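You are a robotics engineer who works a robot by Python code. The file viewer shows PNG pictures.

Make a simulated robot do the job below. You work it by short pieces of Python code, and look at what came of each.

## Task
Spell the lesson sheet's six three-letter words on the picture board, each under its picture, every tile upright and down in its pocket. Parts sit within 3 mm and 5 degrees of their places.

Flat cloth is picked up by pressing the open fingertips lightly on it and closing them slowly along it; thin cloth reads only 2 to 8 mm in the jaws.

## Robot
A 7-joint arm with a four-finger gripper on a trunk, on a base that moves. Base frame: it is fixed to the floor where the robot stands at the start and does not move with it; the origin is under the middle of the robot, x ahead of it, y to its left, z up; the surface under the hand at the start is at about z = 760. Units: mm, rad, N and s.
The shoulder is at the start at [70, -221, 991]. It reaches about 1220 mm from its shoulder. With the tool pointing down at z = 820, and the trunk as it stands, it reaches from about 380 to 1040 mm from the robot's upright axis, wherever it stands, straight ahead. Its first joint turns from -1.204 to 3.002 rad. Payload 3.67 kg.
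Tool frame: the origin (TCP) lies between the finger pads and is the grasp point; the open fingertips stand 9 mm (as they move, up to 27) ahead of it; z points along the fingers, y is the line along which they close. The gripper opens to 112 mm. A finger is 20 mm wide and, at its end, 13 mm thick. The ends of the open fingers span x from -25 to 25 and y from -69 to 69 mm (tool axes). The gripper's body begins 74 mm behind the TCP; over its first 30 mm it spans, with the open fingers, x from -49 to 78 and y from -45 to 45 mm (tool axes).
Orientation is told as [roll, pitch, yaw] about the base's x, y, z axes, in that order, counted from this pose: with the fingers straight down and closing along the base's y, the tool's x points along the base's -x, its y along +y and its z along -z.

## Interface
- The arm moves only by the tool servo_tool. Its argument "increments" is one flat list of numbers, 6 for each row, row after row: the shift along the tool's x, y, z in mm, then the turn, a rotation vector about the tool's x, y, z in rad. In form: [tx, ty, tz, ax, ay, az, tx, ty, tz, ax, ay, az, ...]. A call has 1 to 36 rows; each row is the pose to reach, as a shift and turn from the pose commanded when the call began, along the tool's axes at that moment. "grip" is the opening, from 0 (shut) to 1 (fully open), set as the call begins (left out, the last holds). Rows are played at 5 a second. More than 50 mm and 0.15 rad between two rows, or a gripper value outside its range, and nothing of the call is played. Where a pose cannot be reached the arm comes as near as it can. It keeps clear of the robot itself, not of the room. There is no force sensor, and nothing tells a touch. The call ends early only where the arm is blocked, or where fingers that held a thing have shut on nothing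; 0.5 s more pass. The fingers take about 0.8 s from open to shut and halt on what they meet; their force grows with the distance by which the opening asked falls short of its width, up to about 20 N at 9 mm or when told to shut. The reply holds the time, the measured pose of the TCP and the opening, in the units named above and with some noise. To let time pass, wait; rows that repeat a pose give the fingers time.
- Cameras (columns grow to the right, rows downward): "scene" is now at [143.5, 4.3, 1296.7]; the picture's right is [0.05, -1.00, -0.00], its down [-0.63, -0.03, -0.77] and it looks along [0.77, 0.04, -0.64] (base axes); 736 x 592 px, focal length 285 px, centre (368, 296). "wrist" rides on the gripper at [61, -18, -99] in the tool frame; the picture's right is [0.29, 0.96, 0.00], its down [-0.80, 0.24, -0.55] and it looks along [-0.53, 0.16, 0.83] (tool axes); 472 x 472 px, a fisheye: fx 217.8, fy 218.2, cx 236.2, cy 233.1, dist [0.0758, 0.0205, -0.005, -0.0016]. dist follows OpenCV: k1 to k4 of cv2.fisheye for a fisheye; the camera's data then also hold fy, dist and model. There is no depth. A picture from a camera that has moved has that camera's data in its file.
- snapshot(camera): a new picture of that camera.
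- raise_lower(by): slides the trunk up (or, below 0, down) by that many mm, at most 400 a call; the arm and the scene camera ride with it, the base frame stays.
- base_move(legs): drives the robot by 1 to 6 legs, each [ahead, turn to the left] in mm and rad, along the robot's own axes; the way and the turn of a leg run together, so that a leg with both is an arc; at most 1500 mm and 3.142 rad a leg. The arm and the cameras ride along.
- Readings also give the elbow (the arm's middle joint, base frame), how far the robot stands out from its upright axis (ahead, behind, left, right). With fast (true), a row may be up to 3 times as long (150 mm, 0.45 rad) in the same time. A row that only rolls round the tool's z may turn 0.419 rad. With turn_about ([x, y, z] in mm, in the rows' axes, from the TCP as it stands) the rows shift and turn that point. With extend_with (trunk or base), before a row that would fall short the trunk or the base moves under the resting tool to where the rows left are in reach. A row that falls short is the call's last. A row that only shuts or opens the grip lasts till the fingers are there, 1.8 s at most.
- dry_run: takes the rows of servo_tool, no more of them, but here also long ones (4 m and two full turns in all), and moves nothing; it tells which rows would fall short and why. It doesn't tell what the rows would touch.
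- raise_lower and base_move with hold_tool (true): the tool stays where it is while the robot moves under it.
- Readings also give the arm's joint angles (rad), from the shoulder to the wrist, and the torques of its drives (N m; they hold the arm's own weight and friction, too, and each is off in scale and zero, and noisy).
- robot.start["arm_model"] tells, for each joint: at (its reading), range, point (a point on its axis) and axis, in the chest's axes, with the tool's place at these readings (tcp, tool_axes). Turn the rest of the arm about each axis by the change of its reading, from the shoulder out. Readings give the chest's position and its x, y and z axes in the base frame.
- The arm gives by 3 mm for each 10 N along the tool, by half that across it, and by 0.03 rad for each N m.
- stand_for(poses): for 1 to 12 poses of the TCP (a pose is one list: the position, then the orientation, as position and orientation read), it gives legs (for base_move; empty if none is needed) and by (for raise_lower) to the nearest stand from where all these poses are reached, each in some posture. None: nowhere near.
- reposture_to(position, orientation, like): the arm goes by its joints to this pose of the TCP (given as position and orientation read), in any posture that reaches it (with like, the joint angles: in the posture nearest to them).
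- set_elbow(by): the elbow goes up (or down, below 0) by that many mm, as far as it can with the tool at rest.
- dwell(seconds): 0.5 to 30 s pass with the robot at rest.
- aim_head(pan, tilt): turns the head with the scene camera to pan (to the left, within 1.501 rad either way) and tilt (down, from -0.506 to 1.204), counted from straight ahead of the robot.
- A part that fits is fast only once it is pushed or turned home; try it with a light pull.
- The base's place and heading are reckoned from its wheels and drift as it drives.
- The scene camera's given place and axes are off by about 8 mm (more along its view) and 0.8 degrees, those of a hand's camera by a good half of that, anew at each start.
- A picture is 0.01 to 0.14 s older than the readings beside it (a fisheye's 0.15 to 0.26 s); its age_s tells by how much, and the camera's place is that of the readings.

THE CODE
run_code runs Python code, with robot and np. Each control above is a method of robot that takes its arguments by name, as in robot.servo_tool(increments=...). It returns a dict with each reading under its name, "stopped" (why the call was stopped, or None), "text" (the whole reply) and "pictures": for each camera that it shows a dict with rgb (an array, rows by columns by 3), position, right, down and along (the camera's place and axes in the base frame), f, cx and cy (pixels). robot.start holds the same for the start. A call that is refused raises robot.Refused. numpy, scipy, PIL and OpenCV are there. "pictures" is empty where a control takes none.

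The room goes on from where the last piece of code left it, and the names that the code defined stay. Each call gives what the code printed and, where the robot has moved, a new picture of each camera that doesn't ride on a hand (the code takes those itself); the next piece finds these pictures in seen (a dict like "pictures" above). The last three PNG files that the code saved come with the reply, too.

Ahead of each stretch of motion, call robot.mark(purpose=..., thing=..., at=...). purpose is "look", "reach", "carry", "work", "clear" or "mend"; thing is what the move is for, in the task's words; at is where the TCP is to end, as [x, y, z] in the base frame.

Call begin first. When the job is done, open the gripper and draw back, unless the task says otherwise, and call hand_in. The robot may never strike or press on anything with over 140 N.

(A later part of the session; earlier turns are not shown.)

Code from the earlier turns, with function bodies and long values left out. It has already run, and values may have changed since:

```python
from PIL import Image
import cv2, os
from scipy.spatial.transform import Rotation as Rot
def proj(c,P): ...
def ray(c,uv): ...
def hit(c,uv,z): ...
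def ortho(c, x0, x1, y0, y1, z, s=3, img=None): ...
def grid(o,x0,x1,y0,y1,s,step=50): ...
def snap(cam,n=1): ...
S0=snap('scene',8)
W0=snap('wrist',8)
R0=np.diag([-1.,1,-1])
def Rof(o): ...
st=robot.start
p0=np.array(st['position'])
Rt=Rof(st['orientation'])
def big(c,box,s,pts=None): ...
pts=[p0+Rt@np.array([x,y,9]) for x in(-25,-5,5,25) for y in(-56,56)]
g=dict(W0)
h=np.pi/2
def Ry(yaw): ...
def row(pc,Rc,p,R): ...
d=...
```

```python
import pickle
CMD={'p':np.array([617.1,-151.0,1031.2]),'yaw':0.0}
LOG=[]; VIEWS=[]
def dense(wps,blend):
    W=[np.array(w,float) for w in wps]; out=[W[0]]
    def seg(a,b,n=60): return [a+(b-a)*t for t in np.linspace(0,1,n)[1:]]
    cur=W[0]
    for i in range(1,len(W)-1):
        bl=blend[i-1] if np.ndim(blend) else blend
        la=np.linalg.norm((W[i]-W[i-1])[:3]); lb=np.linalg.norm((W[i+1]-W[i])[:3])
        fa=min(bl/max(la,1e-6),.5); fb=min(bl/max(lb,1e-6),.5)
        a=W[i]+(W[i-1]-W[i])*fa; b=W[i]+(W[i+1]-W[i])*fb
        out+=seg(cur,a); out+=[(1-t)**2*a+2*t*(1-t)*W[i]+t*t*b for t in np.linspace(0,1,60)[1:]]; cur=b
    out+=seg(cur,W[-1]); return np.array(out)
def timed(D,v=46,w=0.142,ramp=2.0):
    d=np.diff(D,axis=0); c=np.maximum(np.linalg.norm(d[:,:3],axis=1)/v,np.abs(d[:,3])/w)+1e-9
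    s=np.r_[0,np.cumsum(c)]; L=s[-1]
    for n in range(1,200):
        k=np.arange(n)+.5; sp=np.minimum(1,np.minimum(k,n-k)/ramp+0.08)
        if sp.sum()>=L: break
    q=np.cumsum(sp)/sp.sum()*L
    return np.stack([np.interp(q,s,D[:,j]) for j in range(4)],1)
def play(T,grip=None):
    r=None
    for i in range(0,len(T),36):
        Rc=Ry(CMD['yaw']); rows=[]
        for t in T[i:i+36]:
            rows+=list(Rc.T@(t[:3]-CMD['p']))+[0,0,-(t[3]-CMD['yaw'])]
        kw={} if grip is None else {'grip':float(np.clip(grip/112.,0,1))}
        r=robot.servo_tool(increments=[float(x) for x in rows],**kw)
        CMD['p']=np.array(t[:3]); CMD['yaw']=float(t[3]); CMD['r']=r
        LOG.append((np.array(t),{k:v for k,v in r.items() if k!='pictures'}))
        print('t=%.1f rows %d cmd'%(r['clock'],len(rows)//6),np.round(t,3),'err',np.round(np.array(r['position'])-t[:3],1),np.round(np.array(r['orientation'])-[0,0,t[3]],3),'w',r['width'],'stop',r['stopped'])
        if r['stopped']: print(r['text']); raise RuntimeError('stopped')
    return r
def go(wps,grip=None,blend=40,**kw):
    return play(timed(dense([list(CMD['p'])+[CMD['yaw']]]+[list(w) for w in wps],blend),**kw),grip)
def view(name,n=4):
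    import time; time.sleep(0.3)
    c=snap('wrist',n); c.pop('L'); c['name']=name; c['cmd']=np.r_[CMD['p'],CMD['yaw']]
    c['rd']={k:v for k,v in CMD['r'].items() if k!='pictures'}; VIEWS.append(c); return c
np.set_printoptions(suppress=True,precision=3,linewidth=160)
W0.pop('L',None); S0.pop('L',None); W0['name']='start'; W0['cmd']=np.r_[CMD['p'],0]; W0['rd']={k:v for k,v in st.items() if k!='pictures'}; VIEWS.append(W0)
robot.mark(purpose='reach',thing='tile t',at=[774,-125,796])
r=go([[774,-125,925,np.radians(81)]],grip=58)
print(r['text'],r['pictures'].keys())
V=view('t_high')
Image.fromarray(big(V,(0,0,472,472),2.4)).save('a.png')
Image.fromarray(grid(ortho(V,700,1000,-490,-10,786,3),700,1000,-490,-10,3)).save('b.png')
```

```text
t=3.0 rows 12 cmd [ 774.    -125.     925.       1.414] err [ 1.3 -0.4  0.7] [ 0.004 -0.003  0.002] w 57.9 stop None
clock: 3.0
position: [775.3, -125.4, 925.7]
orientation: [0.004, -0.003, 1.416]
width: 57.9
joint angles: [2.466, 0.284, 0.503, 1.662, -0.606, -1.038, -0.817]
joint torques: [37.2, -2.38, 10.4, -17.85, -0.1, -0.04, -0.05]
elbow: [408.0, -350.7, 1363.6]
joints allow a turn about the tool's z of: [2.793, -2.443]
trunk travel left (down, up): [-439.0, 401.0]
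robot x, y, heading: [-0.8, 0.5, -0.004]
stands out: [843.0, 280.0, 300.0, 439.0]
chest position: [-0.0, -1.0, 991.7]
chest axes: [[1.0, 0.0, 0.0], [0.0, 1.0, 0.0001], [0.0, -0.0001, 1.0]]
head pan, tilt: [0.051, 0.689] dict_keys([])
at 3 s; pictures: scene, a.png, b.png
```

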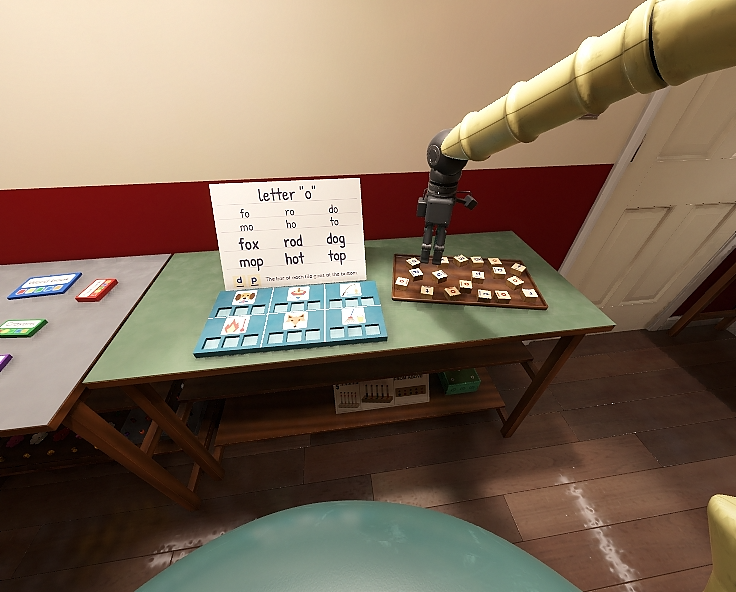

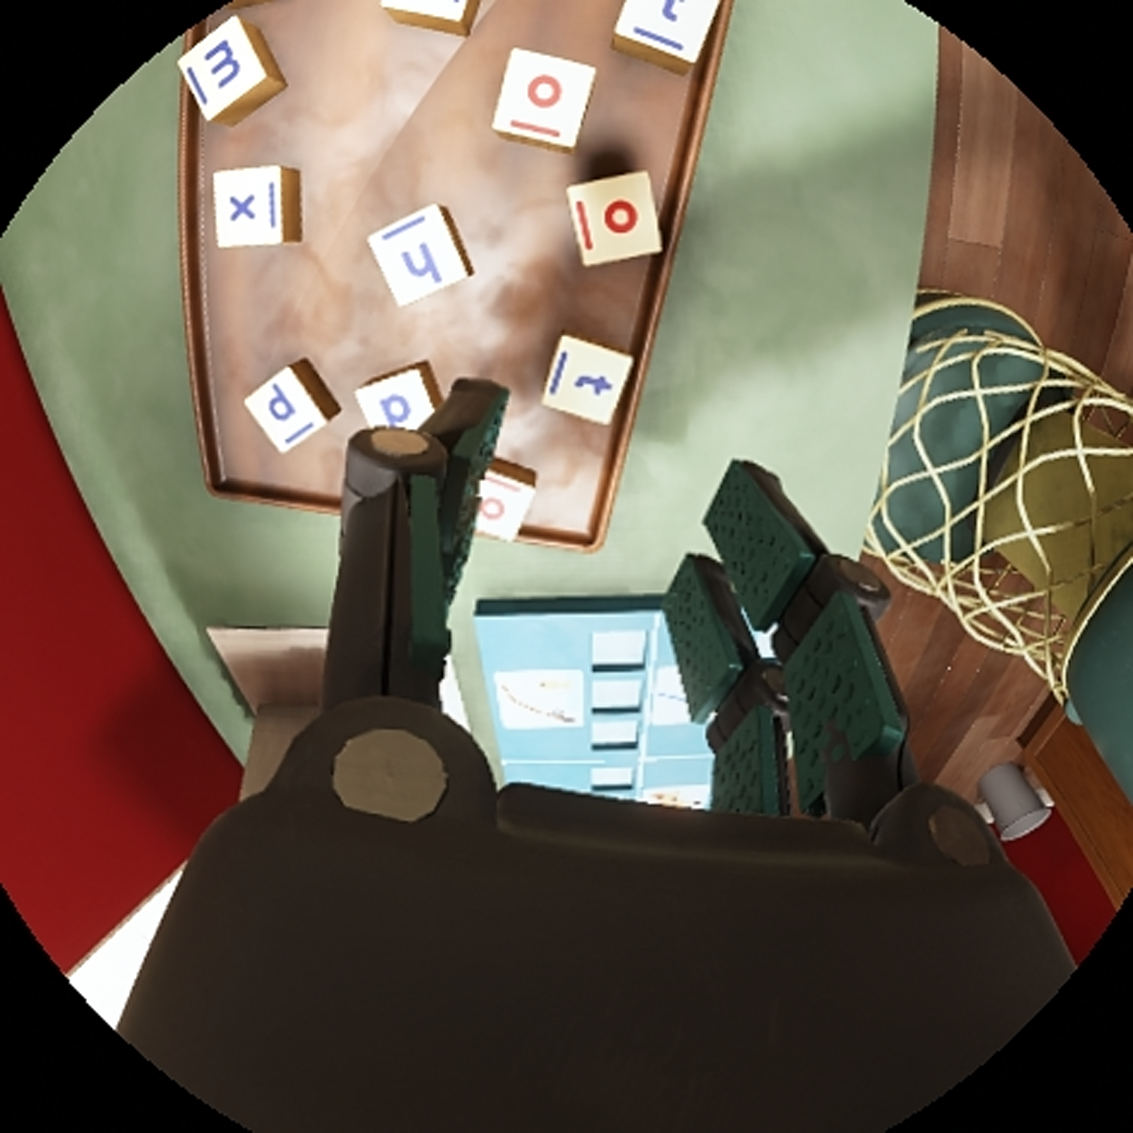

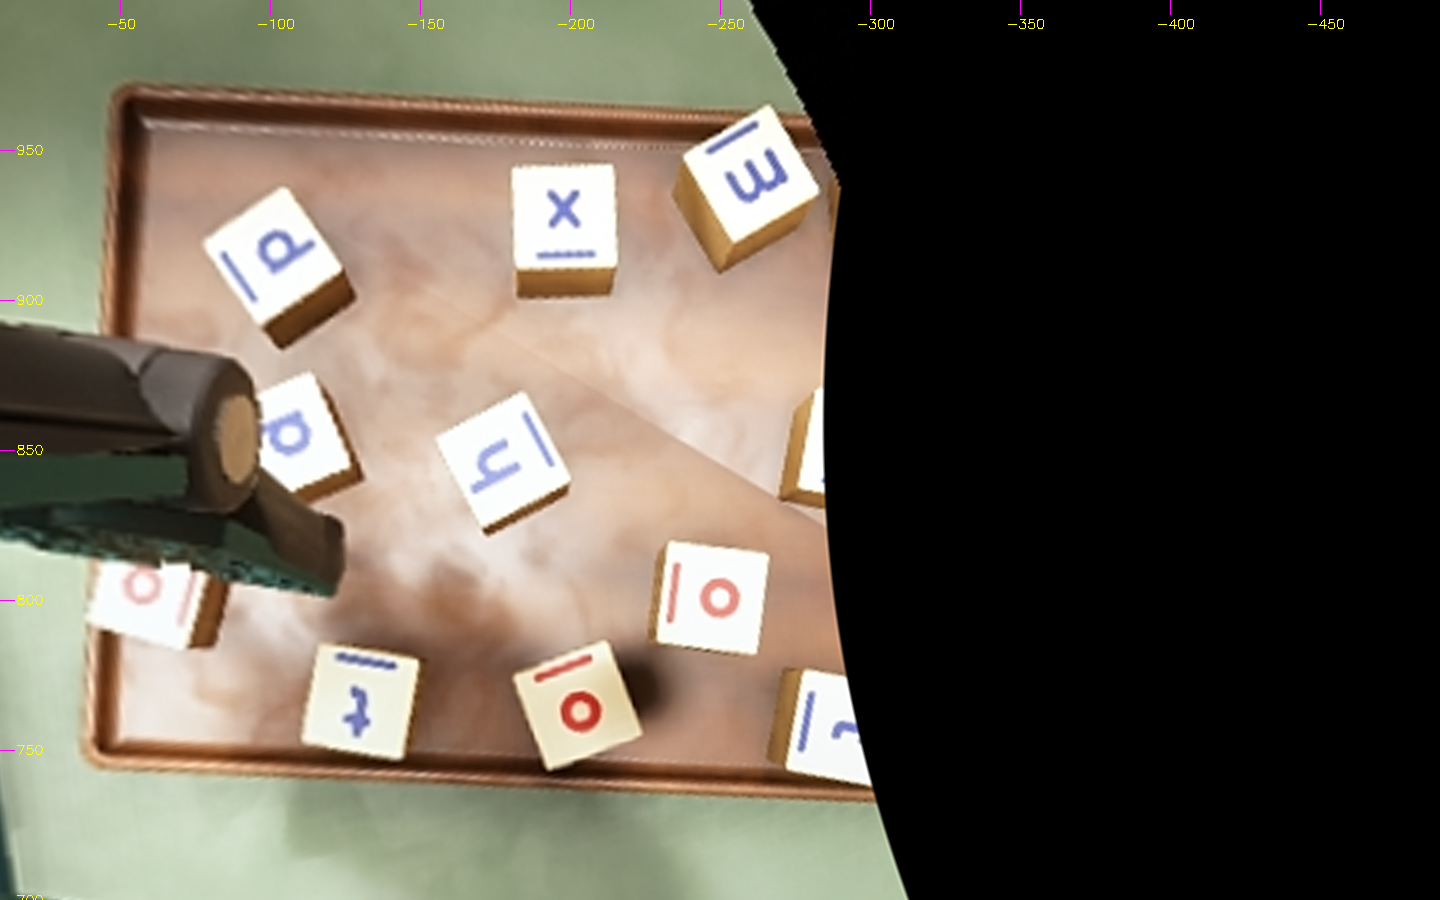

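```python
from scipy.ndimage import map_coordinates, gaussian_filter1d, gaussian_filter
from scipy.optimize import least_squares
for c in VIEWS:
    Rr=Rof(c['rd']['orientation']); print(Rr.T@(c['position']-np.array(c['rd']['position'])),[Rr.T@c[k] for k in('right','down','along')])
def sq(x,y,a,s,z,s2=None):
    u=np.array([np.cos(a),np.sin(a),0]); l=np.array([-np.sin(a),np.cos(a),0]); c=np.array([x,y,z]); s2=s if s2 is None else s2
    return np.array([c+u*s/2*i+l*s2/2*j for i,j in((1,-1),(1,1),(-1,1),(-1,-1))])  # edges: top,left,bottom,right
def chan(c,kind):
    f=c['rgb'].astype(float)
    return {'b':0.3*f[...,1]+0.7*f[...,2],'r':f[...,0],'g':f[...,1],'l':f.mean(-1)}[kind]
def samp(I,uv): return map_coordinates(I,[uv[...,1],uv[...,0]],order=1,mode='nearest')
def valid(c,uv):
    ok=(uv[...,0]>4)&(uv[...,1]>4)&(uv[...,0]<c['rgb'].shape[1]-5)&(uv[...,1]<c['rgb'].shape[0]-5)
    if c.get('model')=='fisheye': ok&=np.hypot(uv[...,0]-236,uv[...,1]-233)<264
    return ok
def edge_geom(c,Q,n,m=0.12):
    t=np.linspace(m,1-m,n); out=[]
    cen=proj(c,Q.mean(0))
    for e in range(4):
        a,b=Q[e],Q[(e+1)%4]; P=a+(b-a)*t[:,None]; uv=proj(c,P); d=proj(c,P+(b-a)*.01)-uv; d/=np.linalg.norm(d,axis=1,keepdims=True)
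        nn=np.stack([d[:,1],-d[:,0]],1); nn*=np.sign(((uv-cen)*nn).sum(1))[:,None]; out.append((uv,nn))
    return out
def find_edge(I,uv,nn,rng,pol,thr):
    ts=np.arange(-rng-1.5,rng+1.51,.25); pr=samp(I,uv[:,None]+nn[:,None]*ts[None,:,None])
    g=gaussian_filter1d(pr,2.4,axis=1,order=1,mode='nearest')*4*pol
    k=g[:,6:-6].argmax(1)+6; i=np.arange(len(uv)); a,b,cc=g[i,k-1],g[i,k],g[i,k+1]
    off=ts[k]+.25*np.clip(.5*(a-cc)/np.minimum(a-2*b+cc,-1e-6),-1,1)
    ok=(b>thr)&(b>=a)&(b>=cc)
    return uv+nn*off[:,None],ok,b
def coarse(c,x,y,a,s,z,rng=14,da=8):
    I=gaussian_filter(chan(c,'b'),.6); best=(-1e9,)
    g=np.arange(-rng,rng+.1,1.); DX,DY=np.meshgrid(g,g); D=np.stack([DX.ravel(),DY.ravel(),0*DX.ravel()],1)
    t=np.linspace(.08,.92,7)
    def ring(ss,aa):
        Q=sq(x,y,aa,ss,z); return np.concatenate([Q[e]+(Q[(e+1)%4]-Q[e])*t[:,None] for e in range(4)])
    for d in np.radians(np.arange(-da,da+.1,2)):
        ui=proj(c,ring(s-3,a+d)[None]+D[:,None]); uo=proj(c,ring(s+3.5,a+d)[None]+D[:,None])
        sc=(np.clip(samp(I,ui)-samp(I,uo),-60,70)*valid(c,uo)).mean(1); k=sc.argmax()
        if sc[k]>best[0]: best=(sc[k],x+D[k,0],y+D[k,1],a+d)
    return best
def isfinger(c,uv):
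    f=c['rgb'].astype(float); r,g,b=[samp(f[...,i],uv) for i in range(3)]
    return ((g>r+4)&(g<120))|((r<90)&(r<b*1.55+3))
def tile_edges(c,x,y,a,s,z,rng=2.0,n=10):
    I=chan(c,'b'); U=[];E=[]
    for e,(uv,nn) in enumerate(edge_geom(c,sq(x,y,a,s,z),n)):
        p,ok,b=find_edge(I,uv,nn,rng,-1,10); ok&=valid(c,p)
        if c.get('model')=='fisheye': ok&=~isfinger(c,p+nn*3.5)
        U+=list(p[ok]);E+=[e]*ok.sum()
    return np.array(U).reshape(-1,2),np.array(E,int)
def line_res(c,d,Q,E):
    # signed px distance of rays d from the edges E of quad Q (positive = outside)
    p=np.asarray(c['position']); n=np.cross(Q-p,np.roll(Q,-1,0)-p); n/=np.linalg.norm(n,axis=1,keepdims=True)
    n*=-np.sign(n@(Q.mean(0)-p))[:,None]
    return (d*n[E]).sum(1)*c['f']
def fit_tile(c,x,y,a,s,z,rng=14,da=8,frees=False,bias=0):
    sc=0
    if rng: sc,x,y,a=coarse(c,x,y,a,s,z,rng,da)
    q=np.array([x,y,a,s])
    for rr in(2.5,1.5):
        U,E=tile_edges(c,*q,z,rr)
        if len(U)<10: return None
        d=ray(c,U); q0=q.copy()
        f=least_squares(lambda q:np.r_[line_res(c,d,sq(*q,z),E)-bias,(q[3]-s)*(0.2 if frees else 30),(q[:2]-q0[:2])*.02],q,loss='soft_l1',f_scale=.3); q=f.x
    res=f.fun[:len(U)]; k=np.abs(res)<.7
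    return dict(q=q,U=U[k],E=E[k],rms=np.sqrt(np.mean(res[k]**2)),cnt=np.bincount(E[k],minlength=4),sc=sc)
T0={1:('o',812,-55,75),2:('t',772,-123,171),3:('o',772,-195,-161),4:('o',809,-240,-98),5:('r',765,-281,-100),6:('o',764,-332,-88),7:('?',777,-411,180),8:('p',860,-99,-68),9:('h',853,-171,115),10:('?',860,-287,-8),11:('o',833,-390,125),12:('?',890,-358,-97),13:('d',923,-95,-57),14:('x',936,-191,0),15:('m',948,-252,-150),16:('?',946,-305,85),17:('o',942,-360,0),18:('?',908,-425,-40)}
OBS={}
for vi,ids,off in((0,[1,2,3,4,8,9,13,14],(0,0)),(1,[2,3,4,9,13,14,15],(-7,-7))):
    for i in ids:
        _,x,y,a=T0[i]; f=fit_tile(VIEWS[vi],x+off[0],y+off[1],np.radians(a),34,786,6,frees=True)
        OBS[vi,i]=f; print(vi,i,f['q'][:2],np.degrees(f['q'][2]).round(1),f['q'][3].round(2),f['rms'].round(2),f['cnt'],round(f['sc']))
SOBS={}
for i,(_,x,y,a) in T0.items():
    f=fit_tile(S0,x+27,y-12,np.radians(a),35,786,8,frees=True); SOBS[i]=f
    print('s',i,f['q'][:2],np.degrees(f['q'][2]).round(1),f['q'][3].round(2),f['rms'].round(2),f['cnt'],round(f['sc']))
Image.fromarray(big(VIEWS[1],(60,0,330,250),5,np.concatenate([f['U'] for (v,i),f in OBS.items() if v==1]))).save('a.png')
```

```text
[ 61.5   -19.1   -99.839] [array([ 0.289,  0.957, -0.001]), array([-0.797,  0.24 , -0.554]), array([-0.53 ,  0.16 ,  0.833])]
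[  61.868  -17.6   -100.157] [array([0.287, 0.958, 0.001]), array([-0.798,  0.239, -0.553]), array([-0.53 ,  0.158,  0.833])]
0 1 [812.481 -53.733] 74.8 35.16 0.12 [10 10 10 10] 67
0 2 [ 774.968 -123.064] 169.5 34.86 0.17 [10 10 10 10] 67
0 3 [ 773.365 -194.946] -158.3 34.98 0.22 [10 10 10 10] 68
0 4 [ 808.665 -239.347] -97.2 34.8 0.12 [10 10 10 10] 68
0 8 [861.778 -97.803] -66.8 35.33 0.19 [10 10 10 10] 67
0 9 [ 854.856 -170.51 ] 117.1 35.01 0.19 [10 10 10 10] 64
0 13 [922.465 -93.748] -56.1 35.05 0.17 [10 10 10 10] 65
0 14 [ 935.408 -190.681] 3.0 34.87 0.22 [10 10 10 10] 69
1 2 [ 766.181 -130.203] 170.0 34.22 0.15 [10 10 10 10] 69
1 3 [ 764.828 -202.531] -159.1 34.04 0.11 [10 10 10 10] 69
1 4 [ 800.721 -247.487] -97.0 34.04 0.08 [10 10 10 10] 70
1 9 [ 846.817 -177.807] 118.0 34.23 0.11 [10 10 10 10] 63
1 13 [ 914.594 -100.715] -55.3 34.22 0.08 [10 10 10 10] 70
1 14 [ 927.673 -198.183] 1.5 34.17 0.09 [10 10 10 10] 70
1 15 [ 942.064 -260.551] -149.7 34.21 0.06 [10  0 10 10] 52
s 1 [839.969 -63.118] 73.2 36.16 0.16 [10 10 10 10] 68
s 2 [ 800.663 -132.893] 169.9 34.93 0.19 [10 10 10 10] 68
s 3 [ 798.807 -205.816] -160.4 35.82 0.15 [10 10 10 10] 69
s 4 [ 835.519 -250.937] -98.1 36.08 0.16 [10 10 10 10] 68
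s 5 [ 790.899 -294.632] -100.6 35.82 0.16 [10 10 10 10] 69
s 6 [ 790.087 -345.344] -88.2 36.45 0.14 [10 10 10 10] 67
s 7 [ 802.014 -425.506] 178.1 35.78 0.15 [10 10 10 10] 67
s 8 [ 890.559 -107.967] -66.5 36.47 0.14 [10 10 10 10] 69
s 9 [ 883.014 -181.296] 118.5 36.37 0.14 [10 10 10 10] 66
s 10 [ 886.617 -299.756] -10.3 35.74 0.22 [10 10 10 10] 67
s 11 [ 861.24 -405.09] 119.8 35.96 0.15 [10 10 10 10] 68
s 12 [ 914.157 -372.402] -95.3 36.32 0.16 [10 10 10 10] 67
s 13 [ 952.857 -104.158] -56.0 36.92 0.13 [10 10 10 10] 67
s 14 [ 966.507 -202.581] 2.0 35.88 0.12 [10 10 10 10] 70
s 15 [ 980.012 -266.096] -151.3 35.72 0.2 [10 10 10 10] 59
s 16 [ 975.093 -317.894] 95.4 35.7 0.12 [10 10  9 10] 55
s 17 [ 968.977 -374.387] 4.3 36.01 0.09 [10 10 10 10] 65
s 18 [ 934.83  -440.494] -40.9 35.54 0.17 [10 10 10 10] 59
at 3 s; pictures: a.png
```

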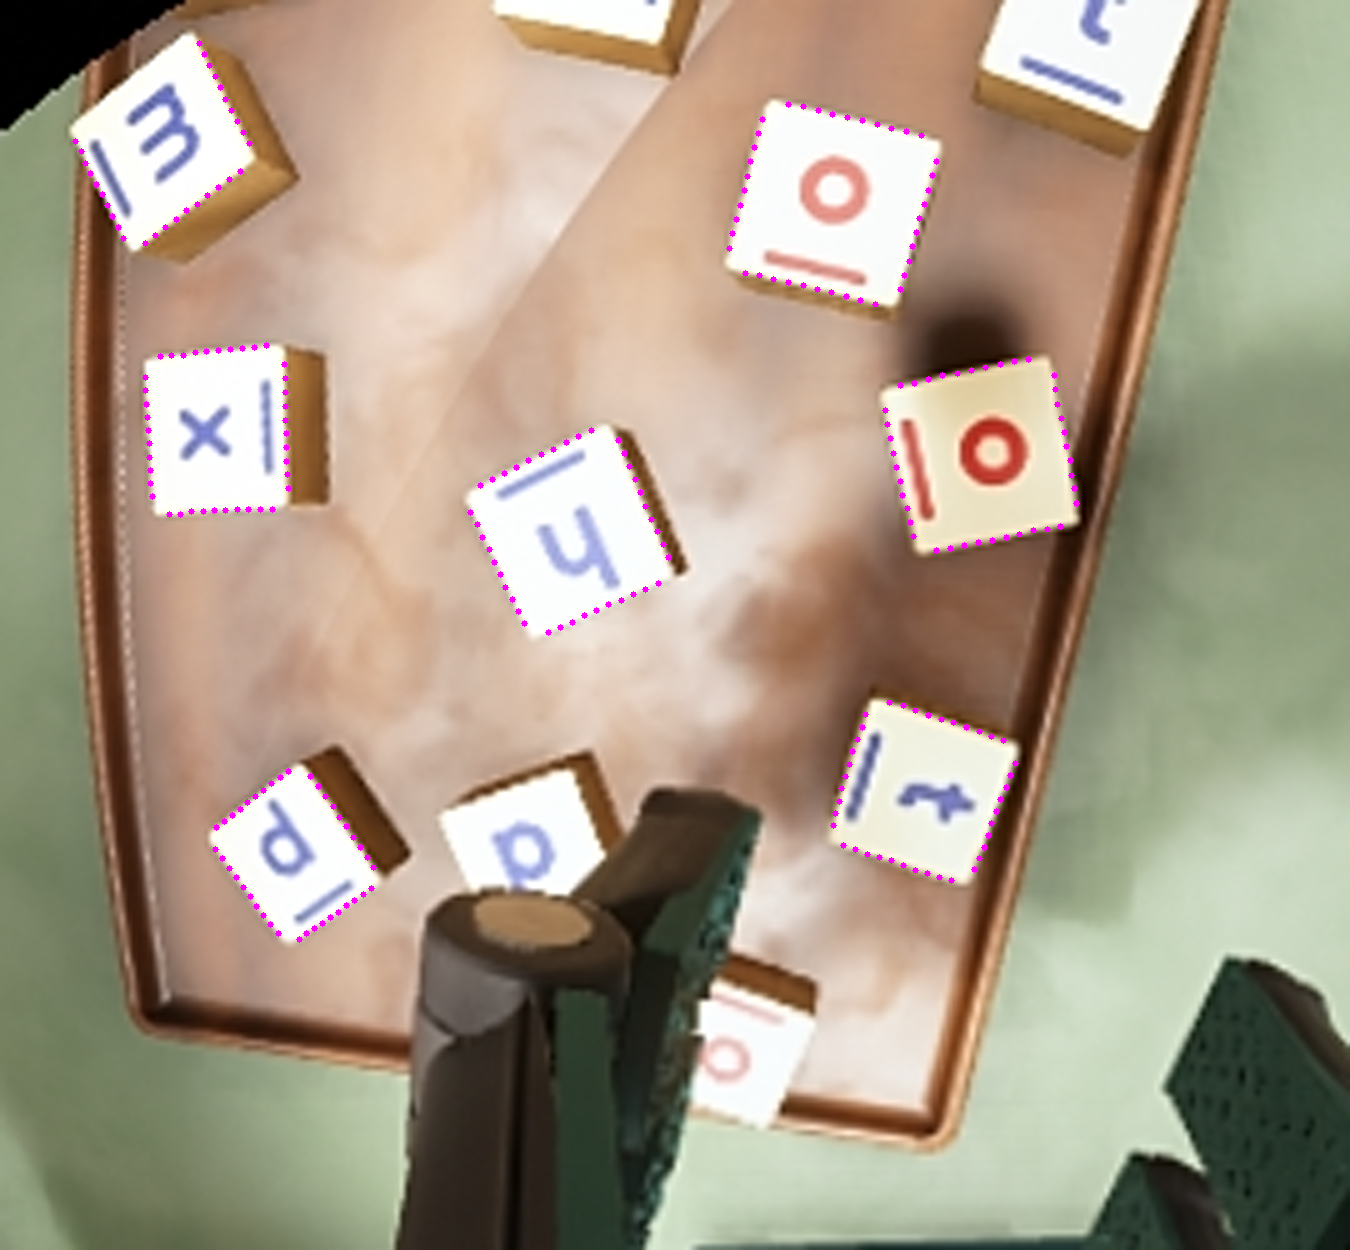

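```python
def CR(c):
    M=np.stack([c['right'],c['down'],c['along']],1); u,_,vt=np.linalg.svd(M); return u@vt
def mount():
    ps=[];Rs=[]
    for c in VIEWS:
        Rr=Rof(c['rd']['orientation']); ps.append(Rr.T@(c['position']-np.array(c['rd']['position']))); Rs.append(Rr.T@CR(c))
    return np.mean(ps,0),Rot.from_matrix(Rs).mean().as_matrix(),np.std(ps,0)
MP,MR,_=mount(); MP=np.array([61.4,-18.3,-99.4])
def toolpose(c):
    R=CR(c)@MR.T; return np.asarray(c['position'])-R@MP,R
def cal(c,w=None,dv=None):
    o=dict(c)
    if c.get('model')=='fisheye':
        w=PAR['w'] if w is None else w
        p,R=toolpose(c)
        if dv is not None: p=p+dv[:3]; R=Rot.from_rotvec(dv[3:]).as_matrix()@R
        M=R@Rot.from_rotvec(w[3:]).as_matrix()@MR; o['position']=p+R@(MP+w[:3]); o['tp']=p; o['tR']=R
    else:
        w=PAR['s'] if w is None else w
        M=Rot.from_rotvec(w[3:]).as_matrix()@CR(c); o['position']=np.asarray(c['position'])+w[:3]
    o['right'],o['down'],o['along']=M.T; return o
IDC=dict(position=np.zeros(3),right=np.eye(3)[0],down=np.eye(3)[1],along=np.eye(3)[2])
def lray(c,U): return ray({**c,**IDC},U)
PAR={'w':np.zeros(6),'s':np.zeros(6),'ts':np.array([34.]),'tz':np.array([786.]),'bias':np.array([0.1,0.1])}
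for i,(_,x,y,a) in T0.items(): PAR['t%d'%i]=np.array([x,y,SOBS[i]['q'][2]])
EXTRA=[]
def bundle(sp=.3,sr=.001,show=('w','s','ts','tz','bias')):
    vs=sorted({v for v,_ in OBS})
    for v in vs: PAR.setdefault('v%d'%v,np.zeros(6))
    keys=list(PAR); sl={};n=0
    for k in keys: sl[k]=slice(n,n+len(PAR[k])); n+=len(PAR[k])
    for (v,i),f in OBS.items():
        if 'd' not in f: f['d']=lray(VIEWS[v],f['U'])
    for f in SOBS.values():
        if 'd' not in f: f['d']=lray(S0,f['U'])
    def fun(x):
        P={k:x[sl[k]] for k in keys}; r=[P['w']/[4,4,4,.008,.008,.008],P['s']/[10,10,10,.014,.014,.014],(P['bias']-.1)/.2]
        C={v:cal(VIEWS[v],P['w'],P['v%d'%v]) for v in vs}; C['s']=cal(S0,P['s'])
        for v in vs: r.append(P['v%d'%v]/([sp]*3+[sr]*3))
        for (v,i),f in list(OBS.items())+[(('s',i),f) for i,f in SOBS.items()]:
            c=C[v]; d=f['d']@np.stack([c['right'],c['down'],c['along']])
            r.append((line_res(c,d,sq(*P['t%d'%i],P['ts'][0],P['tz'][0]),f['E'])-P['bias'][int(v=='s')])/(.5 if v=='s' else .25))
        return np.concatenate(r)
    x0=np.concatenate([PAR[k] for k in keys]); f=least_squares(fun,x0,x_scale='jac')
    sd=np.sqrt(np.diag(np.linalg.pinv(f.jac.T@f.jac,1e-16)))
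    for k in keys:
        PAR[k]=f.x[sl[k]]
        if k in show or k[0]=='v': print(k,PAR[k].round(4),'+-',sd[sl[k]].round(4))
    print('rms',np.sqrt(np.mean(f.fun**2)))
np.set_printoptions(precision=4)
bundle()
for i in T0: print(i,T0[i][0],PAR['t%d'%i][:2].round(1),np.degrees(PAR['t%d'%i][2]).round(1))
c=cal(VIEWS[0]); c['rgb']=(255*(c['rgb']/255.)**0.6).astype(np.uint8)
Image.fromarray(big(c,(120,140,400,300),5,proj(c,[c['tp']+c['tR']@np.array([x,y,9]) for x in(-25,-5,5,25) for y in(-56,56)]))).save('a.png')
c=cal(VIEWS[1]); c['rgb']=(255*(c['rgb']/255.)**0.6).astype(np.uint8)
Image.fromarray(big(c,(140,140,380,320),6,proj(c,[c['tp']+c['tR']@np.array([x,y,z]) for x in(-25,-5,5,25) for y in(-29,29) for z in (24,)]))).save('b.png')
```

```text
w [-2.1545 -4.2371 -0.6064  0.0047  0.0008  0.0038] +- [1.3425 1.2326 3.7324 0.0015 0.0016 0.0063]
s [-1.6275 -1.2622 -3.8162 -0.0026  0.01    0.0003] +- [3.6711 3.8999 4.3867 0.0024 0.0023 0.0064]
ts [32.182] +- [0.2313]
tz [793.2473] +- [4.1381]
bias [0.4544 0.2892] +- [0.0322 0.0227]
v0 [-0.0078 -0.0176 -0.0131  0.     -0.0002  0.0002] +- [0.2995 0.2995 0.2948 0.001  0.001  0.0008]
v1 [ 0.0093  0.0187  0.0165 -0.0003 -0.     -0.0002] +- [0.2995 0.2995 0.2952 0.001  0.001  0.0008]
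rms 0.46267767425571843
1 o [809.3 -63. ] 74.6
2 t [ 772.5 -130.7] 169.8
3 o [ 770.9 -201. ] -159.1
4 o [ 805.6 -244.9] -97.3
5 r [ 763.4 -287.3] -100.2
6 o [ 762.8 -336.4] -87.8
7 ? [ 774.6 -414.1] 178.4
8 p [ 857.5 -106.3] -66.9
9 h [ 850.8 -177.3] 117.7
10 ? [ 854.9 -291.7] -10.1
11 o [ 830.9 -393.8] 120.0
12 ? [ 881.2 -361.8] -94.8
13 d [ 917.1 -102.5] -55.6
14 x [ 929.6 -197.5] 1.6
15 m [ 943.5 -258.4] -150.0
16 ? [ 938.9 -308.8] 95.7
17 o [ 933.4 -363.3] 4.7
18 ? [ 901.2 -427.5] -40.8
at 3 s; pictures: a.png, b.png
```

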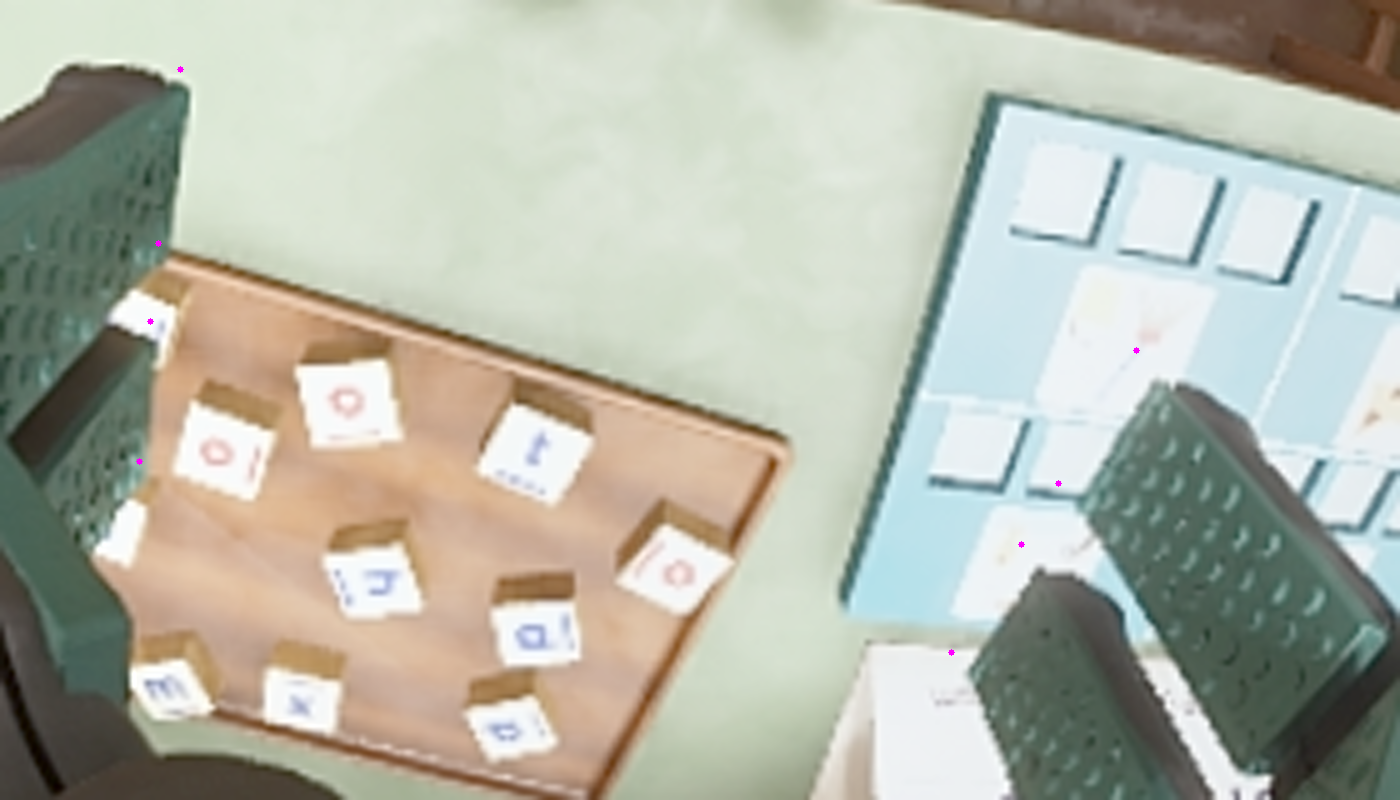

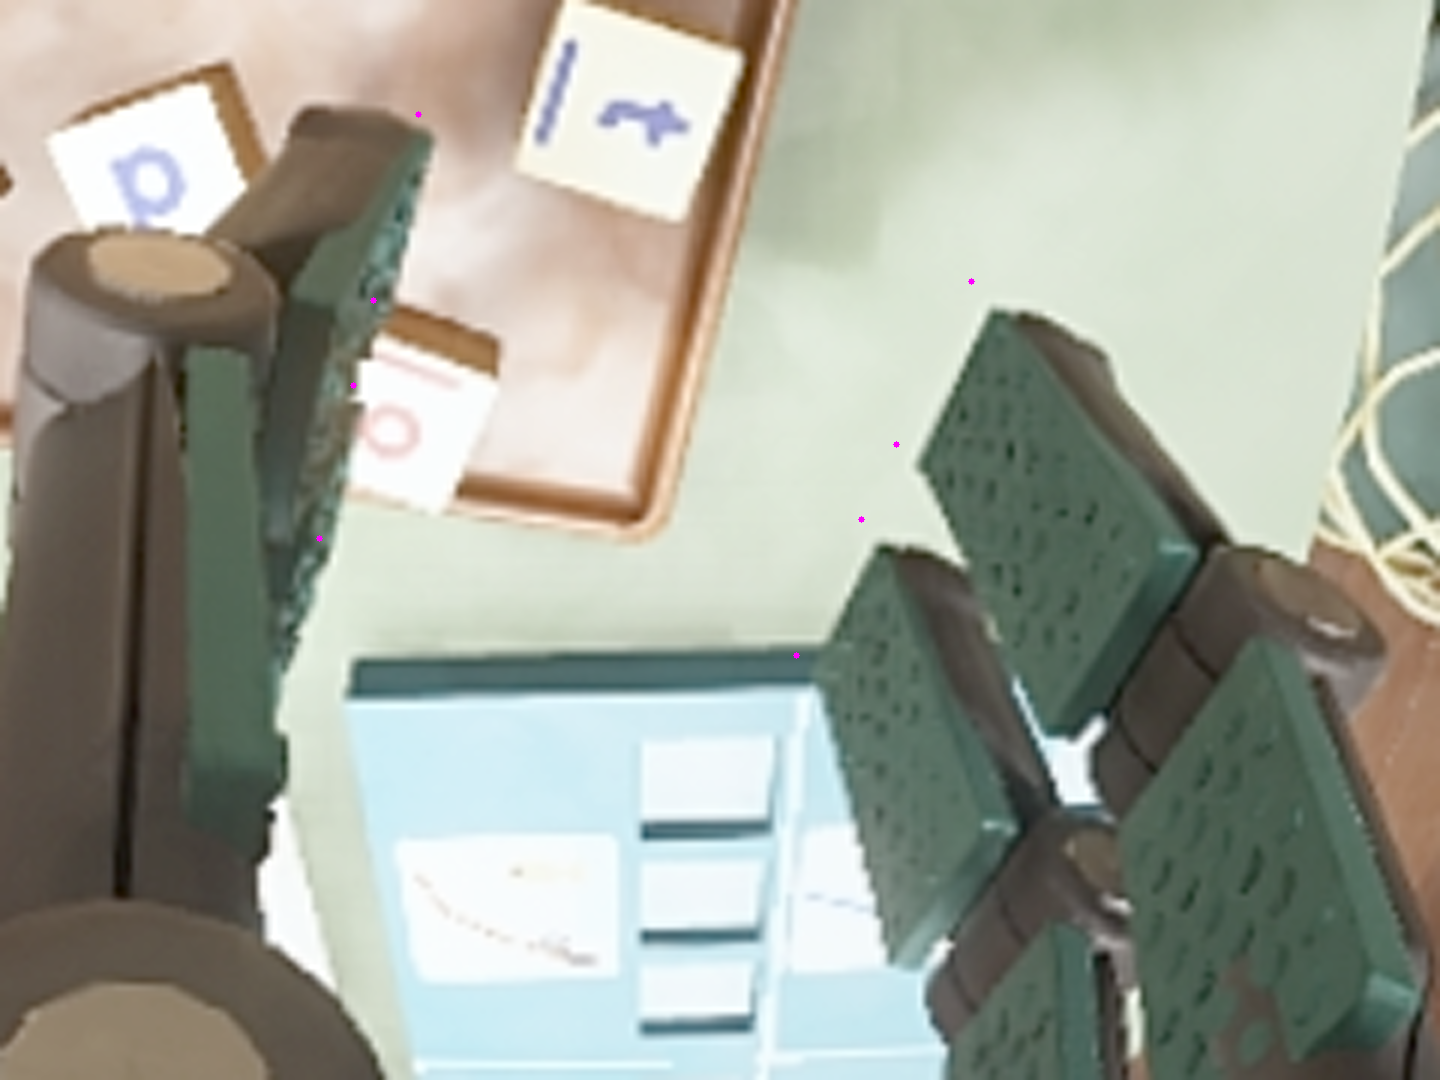

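```python
def px(box,s,L): return (np.array(L,float)+.5)/s-.5+np.array(box)
FT=[(112.,px((120,140),5,[(187,86),(157,338),(1155,382),(1080,505),(1036,572),(968,672)])),(57.9,px((140,140),6,[(432,133),(363,402),(993,311),(918,466),(880,546),(815,675)]))]
def toolcam(w):
    M=Rot.from_rotvec(w[3:]).as_matrix()@MR; o=dict(W0); o['position']=MP+w[:3]; o['right'],o['down'],o['along']=M.T; return o
def fres(P):
    c=toolcam(P['w']); z0,z1,xo,xi,dw=P['f']; r=[[(z0-8.7)/.7,(xo-24.5)/.7,(xi-5.5)/.7,dw/.6]]
    for (wd,U),z in zip(FT,(z0,z1)):
        y=wd/2+dw; r.append((proj(c,[(xo,-y,z),(-xi,-y,z),(xo,y,z),(xi,y,z),(-xi,y,z),(-xo,y,z)])-U).ravel()/.6)
    return np.concatenate(r)
PAR['f']=np.array([9,22,24.5,5.5,0.]); EXTRA=[fres]
def bundle(sp=.3,sr=.001,show=('w','s','ts','tz','bias','f','B'),verbose=True):
    vs=sorted({v for v,_ in OBS}|{v for v in BOBS if v!='s'})
    for v in vs: PAR.setdefault('v%d'%v,np.zeros(6))
    keys=list(PAR); sl={};n=0
    for k in keys: sl[k]=slice(n,n+len(PAR[k])); n+=len(PAR[k])
    for (v,i),f in OBS.items():
        if 'd' not in f: f['d']=lray(VIEWS[v],f['U'])
    for f in SOBS.values():
        if 'd' not in f: f['d']=lray(S0,f['U'])
    def fun(x):
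        P={k:x[sl[k]] for k in keys}; r=[P['w']/[4,4,4,.008,.008,.008],P['s']/[10,10,10,.014,.014,.014],(P['bias']-.2)/.2]
        C={v:cal(VIEWS[v],P['w'],P['v%d'%v]) for v in vs}; C['s']=cal(S0,P['s'])
        for v in vs: r.append(P['v%d'%v]/([sp]*3+[sr]*3))
        for (v,i),f in list(OBS.items())+[(('s',i),f) for i,f in SOBS.items()]:
            c=C[v]; d=f['d']@np.stack([c['right'],c['down'],c['along']])
            r.append((line_res(c,d,sq(*P['t%d'%i],P['ts'][0],P['tz'][0]),f['E'])-P['bias'][int(v=='s')])/(.5 if v=='s' else .25))
        for e in EXTRA: r.append(e(P))
        for v in BOBS: r.append(bres(P,C[v],BOBS[v])/(.8 if v=='s' else .35))
        return np.concatenate(r)
    x0=np.concatenate([PAR[k] for k in keys]); f=least_squares(fun,x0,x_scale='jac',max_nfev=12)
    sd=np.sqrt(np.diag(np.linalg.pinv(f.jac.T@f.jac,1e-16)))
    for k in keys:
        PAR[k]=f.x[sl[k]]
        if k in show or (k[0]=='v' and verbose): print(k,PAR[k].round(4),'+-',sd[sl[k]].round(4))
    print('rms',np.sqrt(np.mean(f.fun**2)))
BOBS={}
bundle(); print(fres(PAR).round(1))
def draw(c,box,s,segs,col=(255,0,255),img=None,th=1):
    o=big(c,box,s) if img is None else img
    for a,b in segs:
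        uv=proj(c,np.linspace(a,b,12)); q=((uv-box[:2]+.5)*s-.5)
        cv2.polylines(o,[np.round(q*8).astype(np.int32)],False,col,th,cv2.LINE_AA,3)
    return o
def loop(Q): return [(Q[e],Q[(e+1)%4]) for e in range(4)]
c=cal(VIEWS[1],dv=PAR['v1']); tz=PAR['tz'][0]; ts=PAR['ts'][0]
Image.fromarray(draw(c,(60,0,200,200),6,sum([loop(sq(*PAR['t%d'%i],ts,tz-20)) for i in(13,14,15)],[]))).save('a.png')
c=cal(VIEWS[0],dv=PAR['v0'])
A=grid(ortho(c,720,1000,-300,-20,778,2.6),720,1000,-300,-20,2.6); B=grid(ortho(cal(VIEWS[1],dv=PAR['v1']),720,1000,-300,-20,778,2.6),720,1000,-300,-20,2.6); Cc=grid(ortho(cal(S0),720,1000,-300,-20,778,2.6),720,1000,-300,-20,2.6)
Image.fromarray(np.hstack([A,B,Cc])).save('b.png')
```

```text
w [-1.8075 -6.7734  2.2151  0.0049 -0.0007 -0.0061] +- [0.508  0.2749 0.9504 0.0013 0.0013 0.0022]
s [-6.9774 -5.8756 -4.6967 -0.003   0.0097  0.0097] +- [2.1875 2.6749 2.6912 0.0024 0.0023 0.0031]
ts [32.4823] +- [0.1394]
tz [788.0225] +- [0.9507]
bias [0.4583 0.2903] +- [0.0322 0.0226]
v0 [ 0.0721 -0.0096  0.1412  0.0001 -0.0004  0.0002] +- [0.2952 0.2758 0.2808 0.0009 0.001  0.0008]
v1 [-0.0659  0.0149 -0.137  -0.0004  0.0002 -0.0003] +- [0.2956 0.276  0.281  0.001  0.0009 0.0008]
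f [ 8.6102 23.8387 24.3253  5.3632  0.2767] +- [0.6884 0.8432 0.2472 0.1813 0.3002]
rms 0.46417917878557596
[-0.1 -0.2 -0.2  0.5 -0.2 -0.1 -0.9  0.3  0.4 -0.5 -0.5  0.2  0.3 -0.7 -0.  -0.1  0.3  0.7  0.3  0.8  0.4 -0.1  0.3 -0.2 -0.2 -0.2 -0.3 -0.5]
at 3 s; pictures: a.png
```

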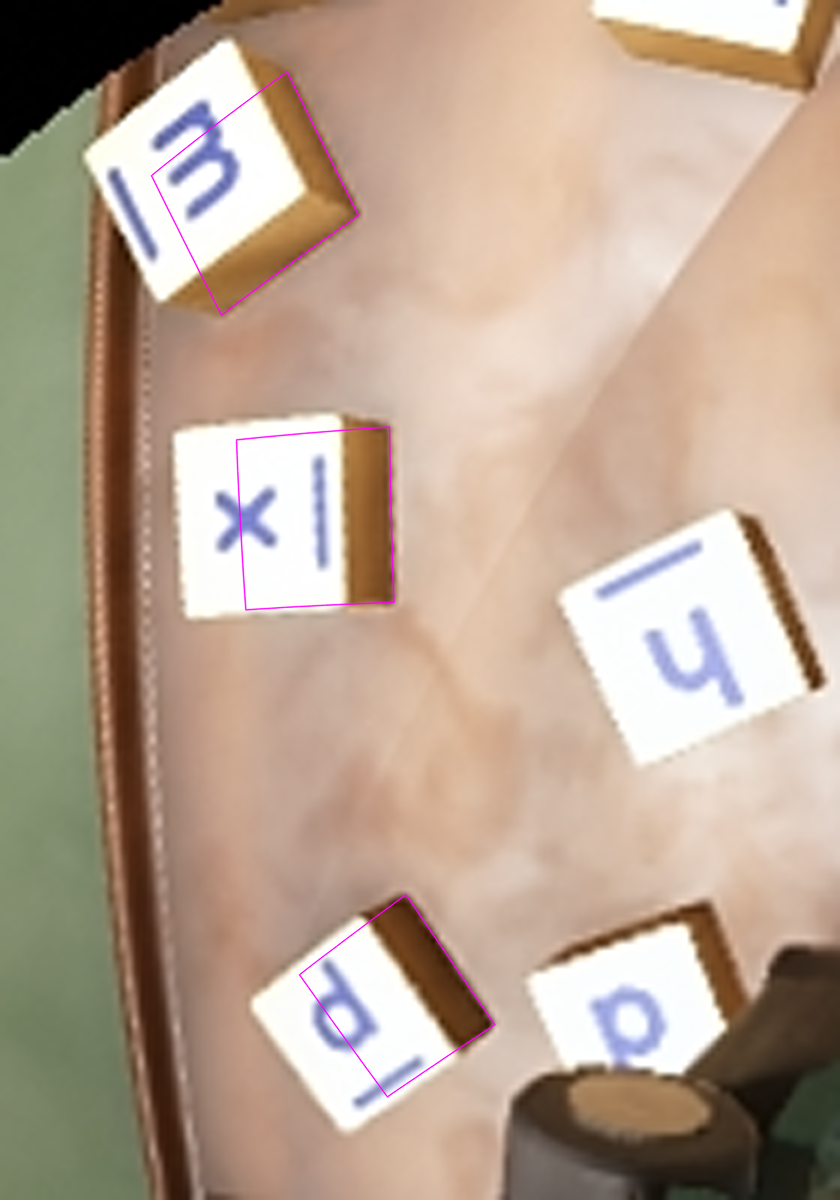

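View /workdir/runs/start0/b.png

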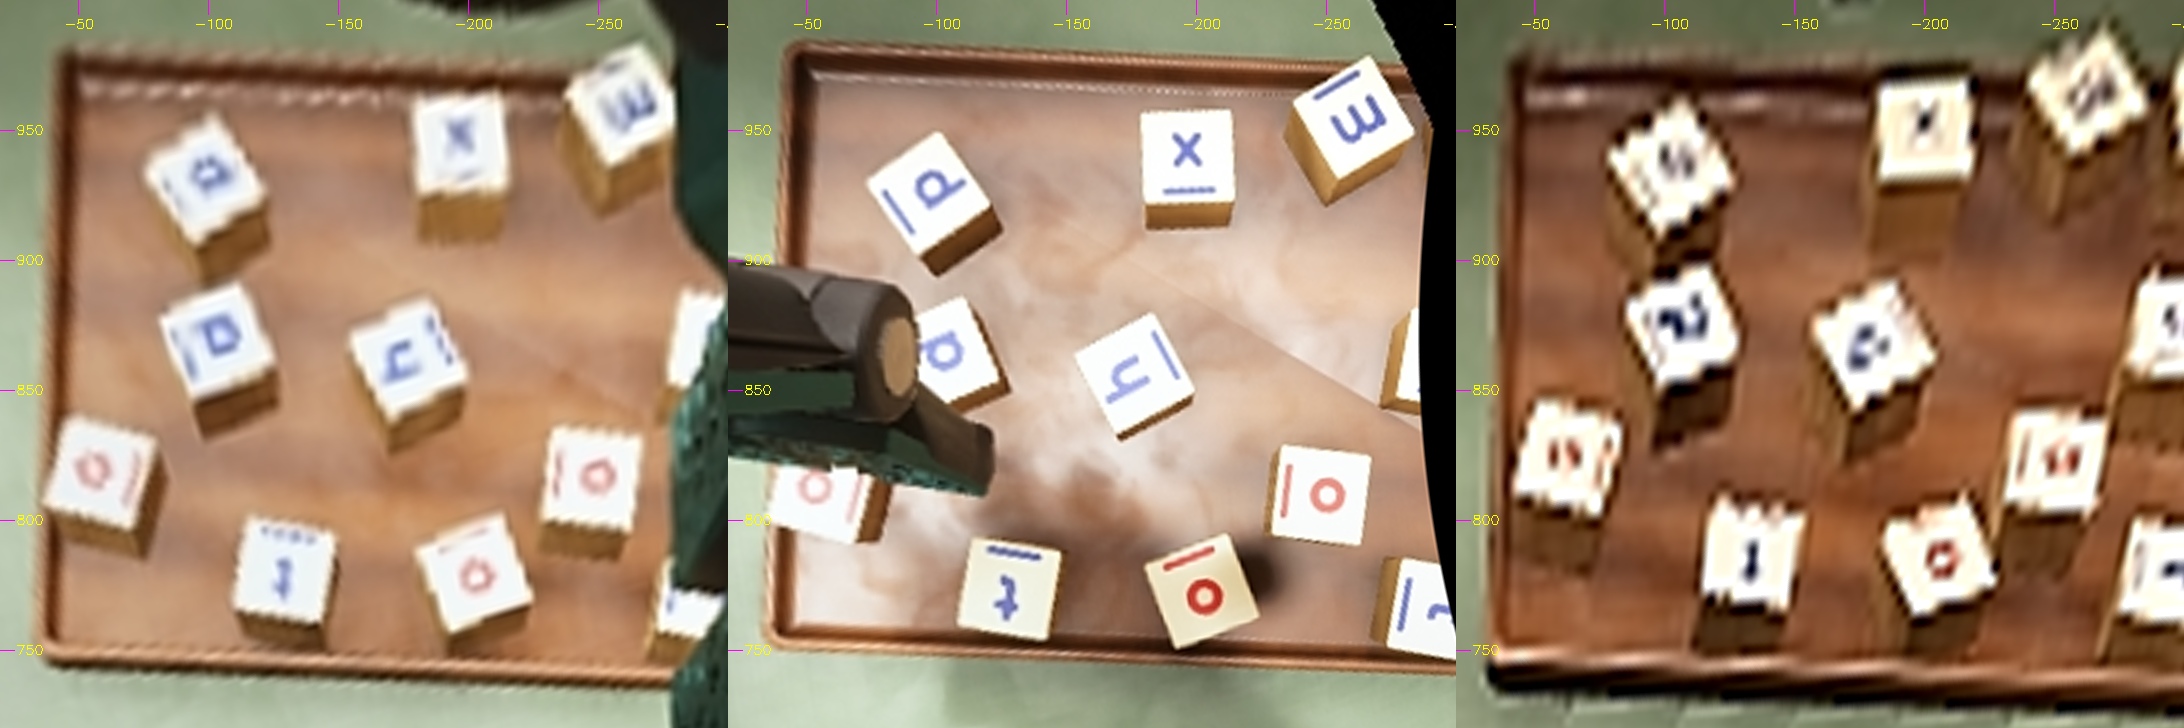

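```python
def cv_(i): return cal(VIEWS[i],dv=PAR.get('v%d'%i))
Image.fromarray(grid(ortho(cv_(0),500,850,-40,480,778,2.8),500,850,-40,480,2.8)).save('a.png')
Image.fromarray(grid(ortho(cal(S0),500,850,-40,480,778,2.8),500,850,-40,480,2.8)).save('c.png')
Image.fromarray(grid(ortho(cv_(1),650,850,-40,220,778,4),650,850,-40,220,4)).save('d.png')
```

```text
at 3 s; pictures: a.png, c.png, d.png
```

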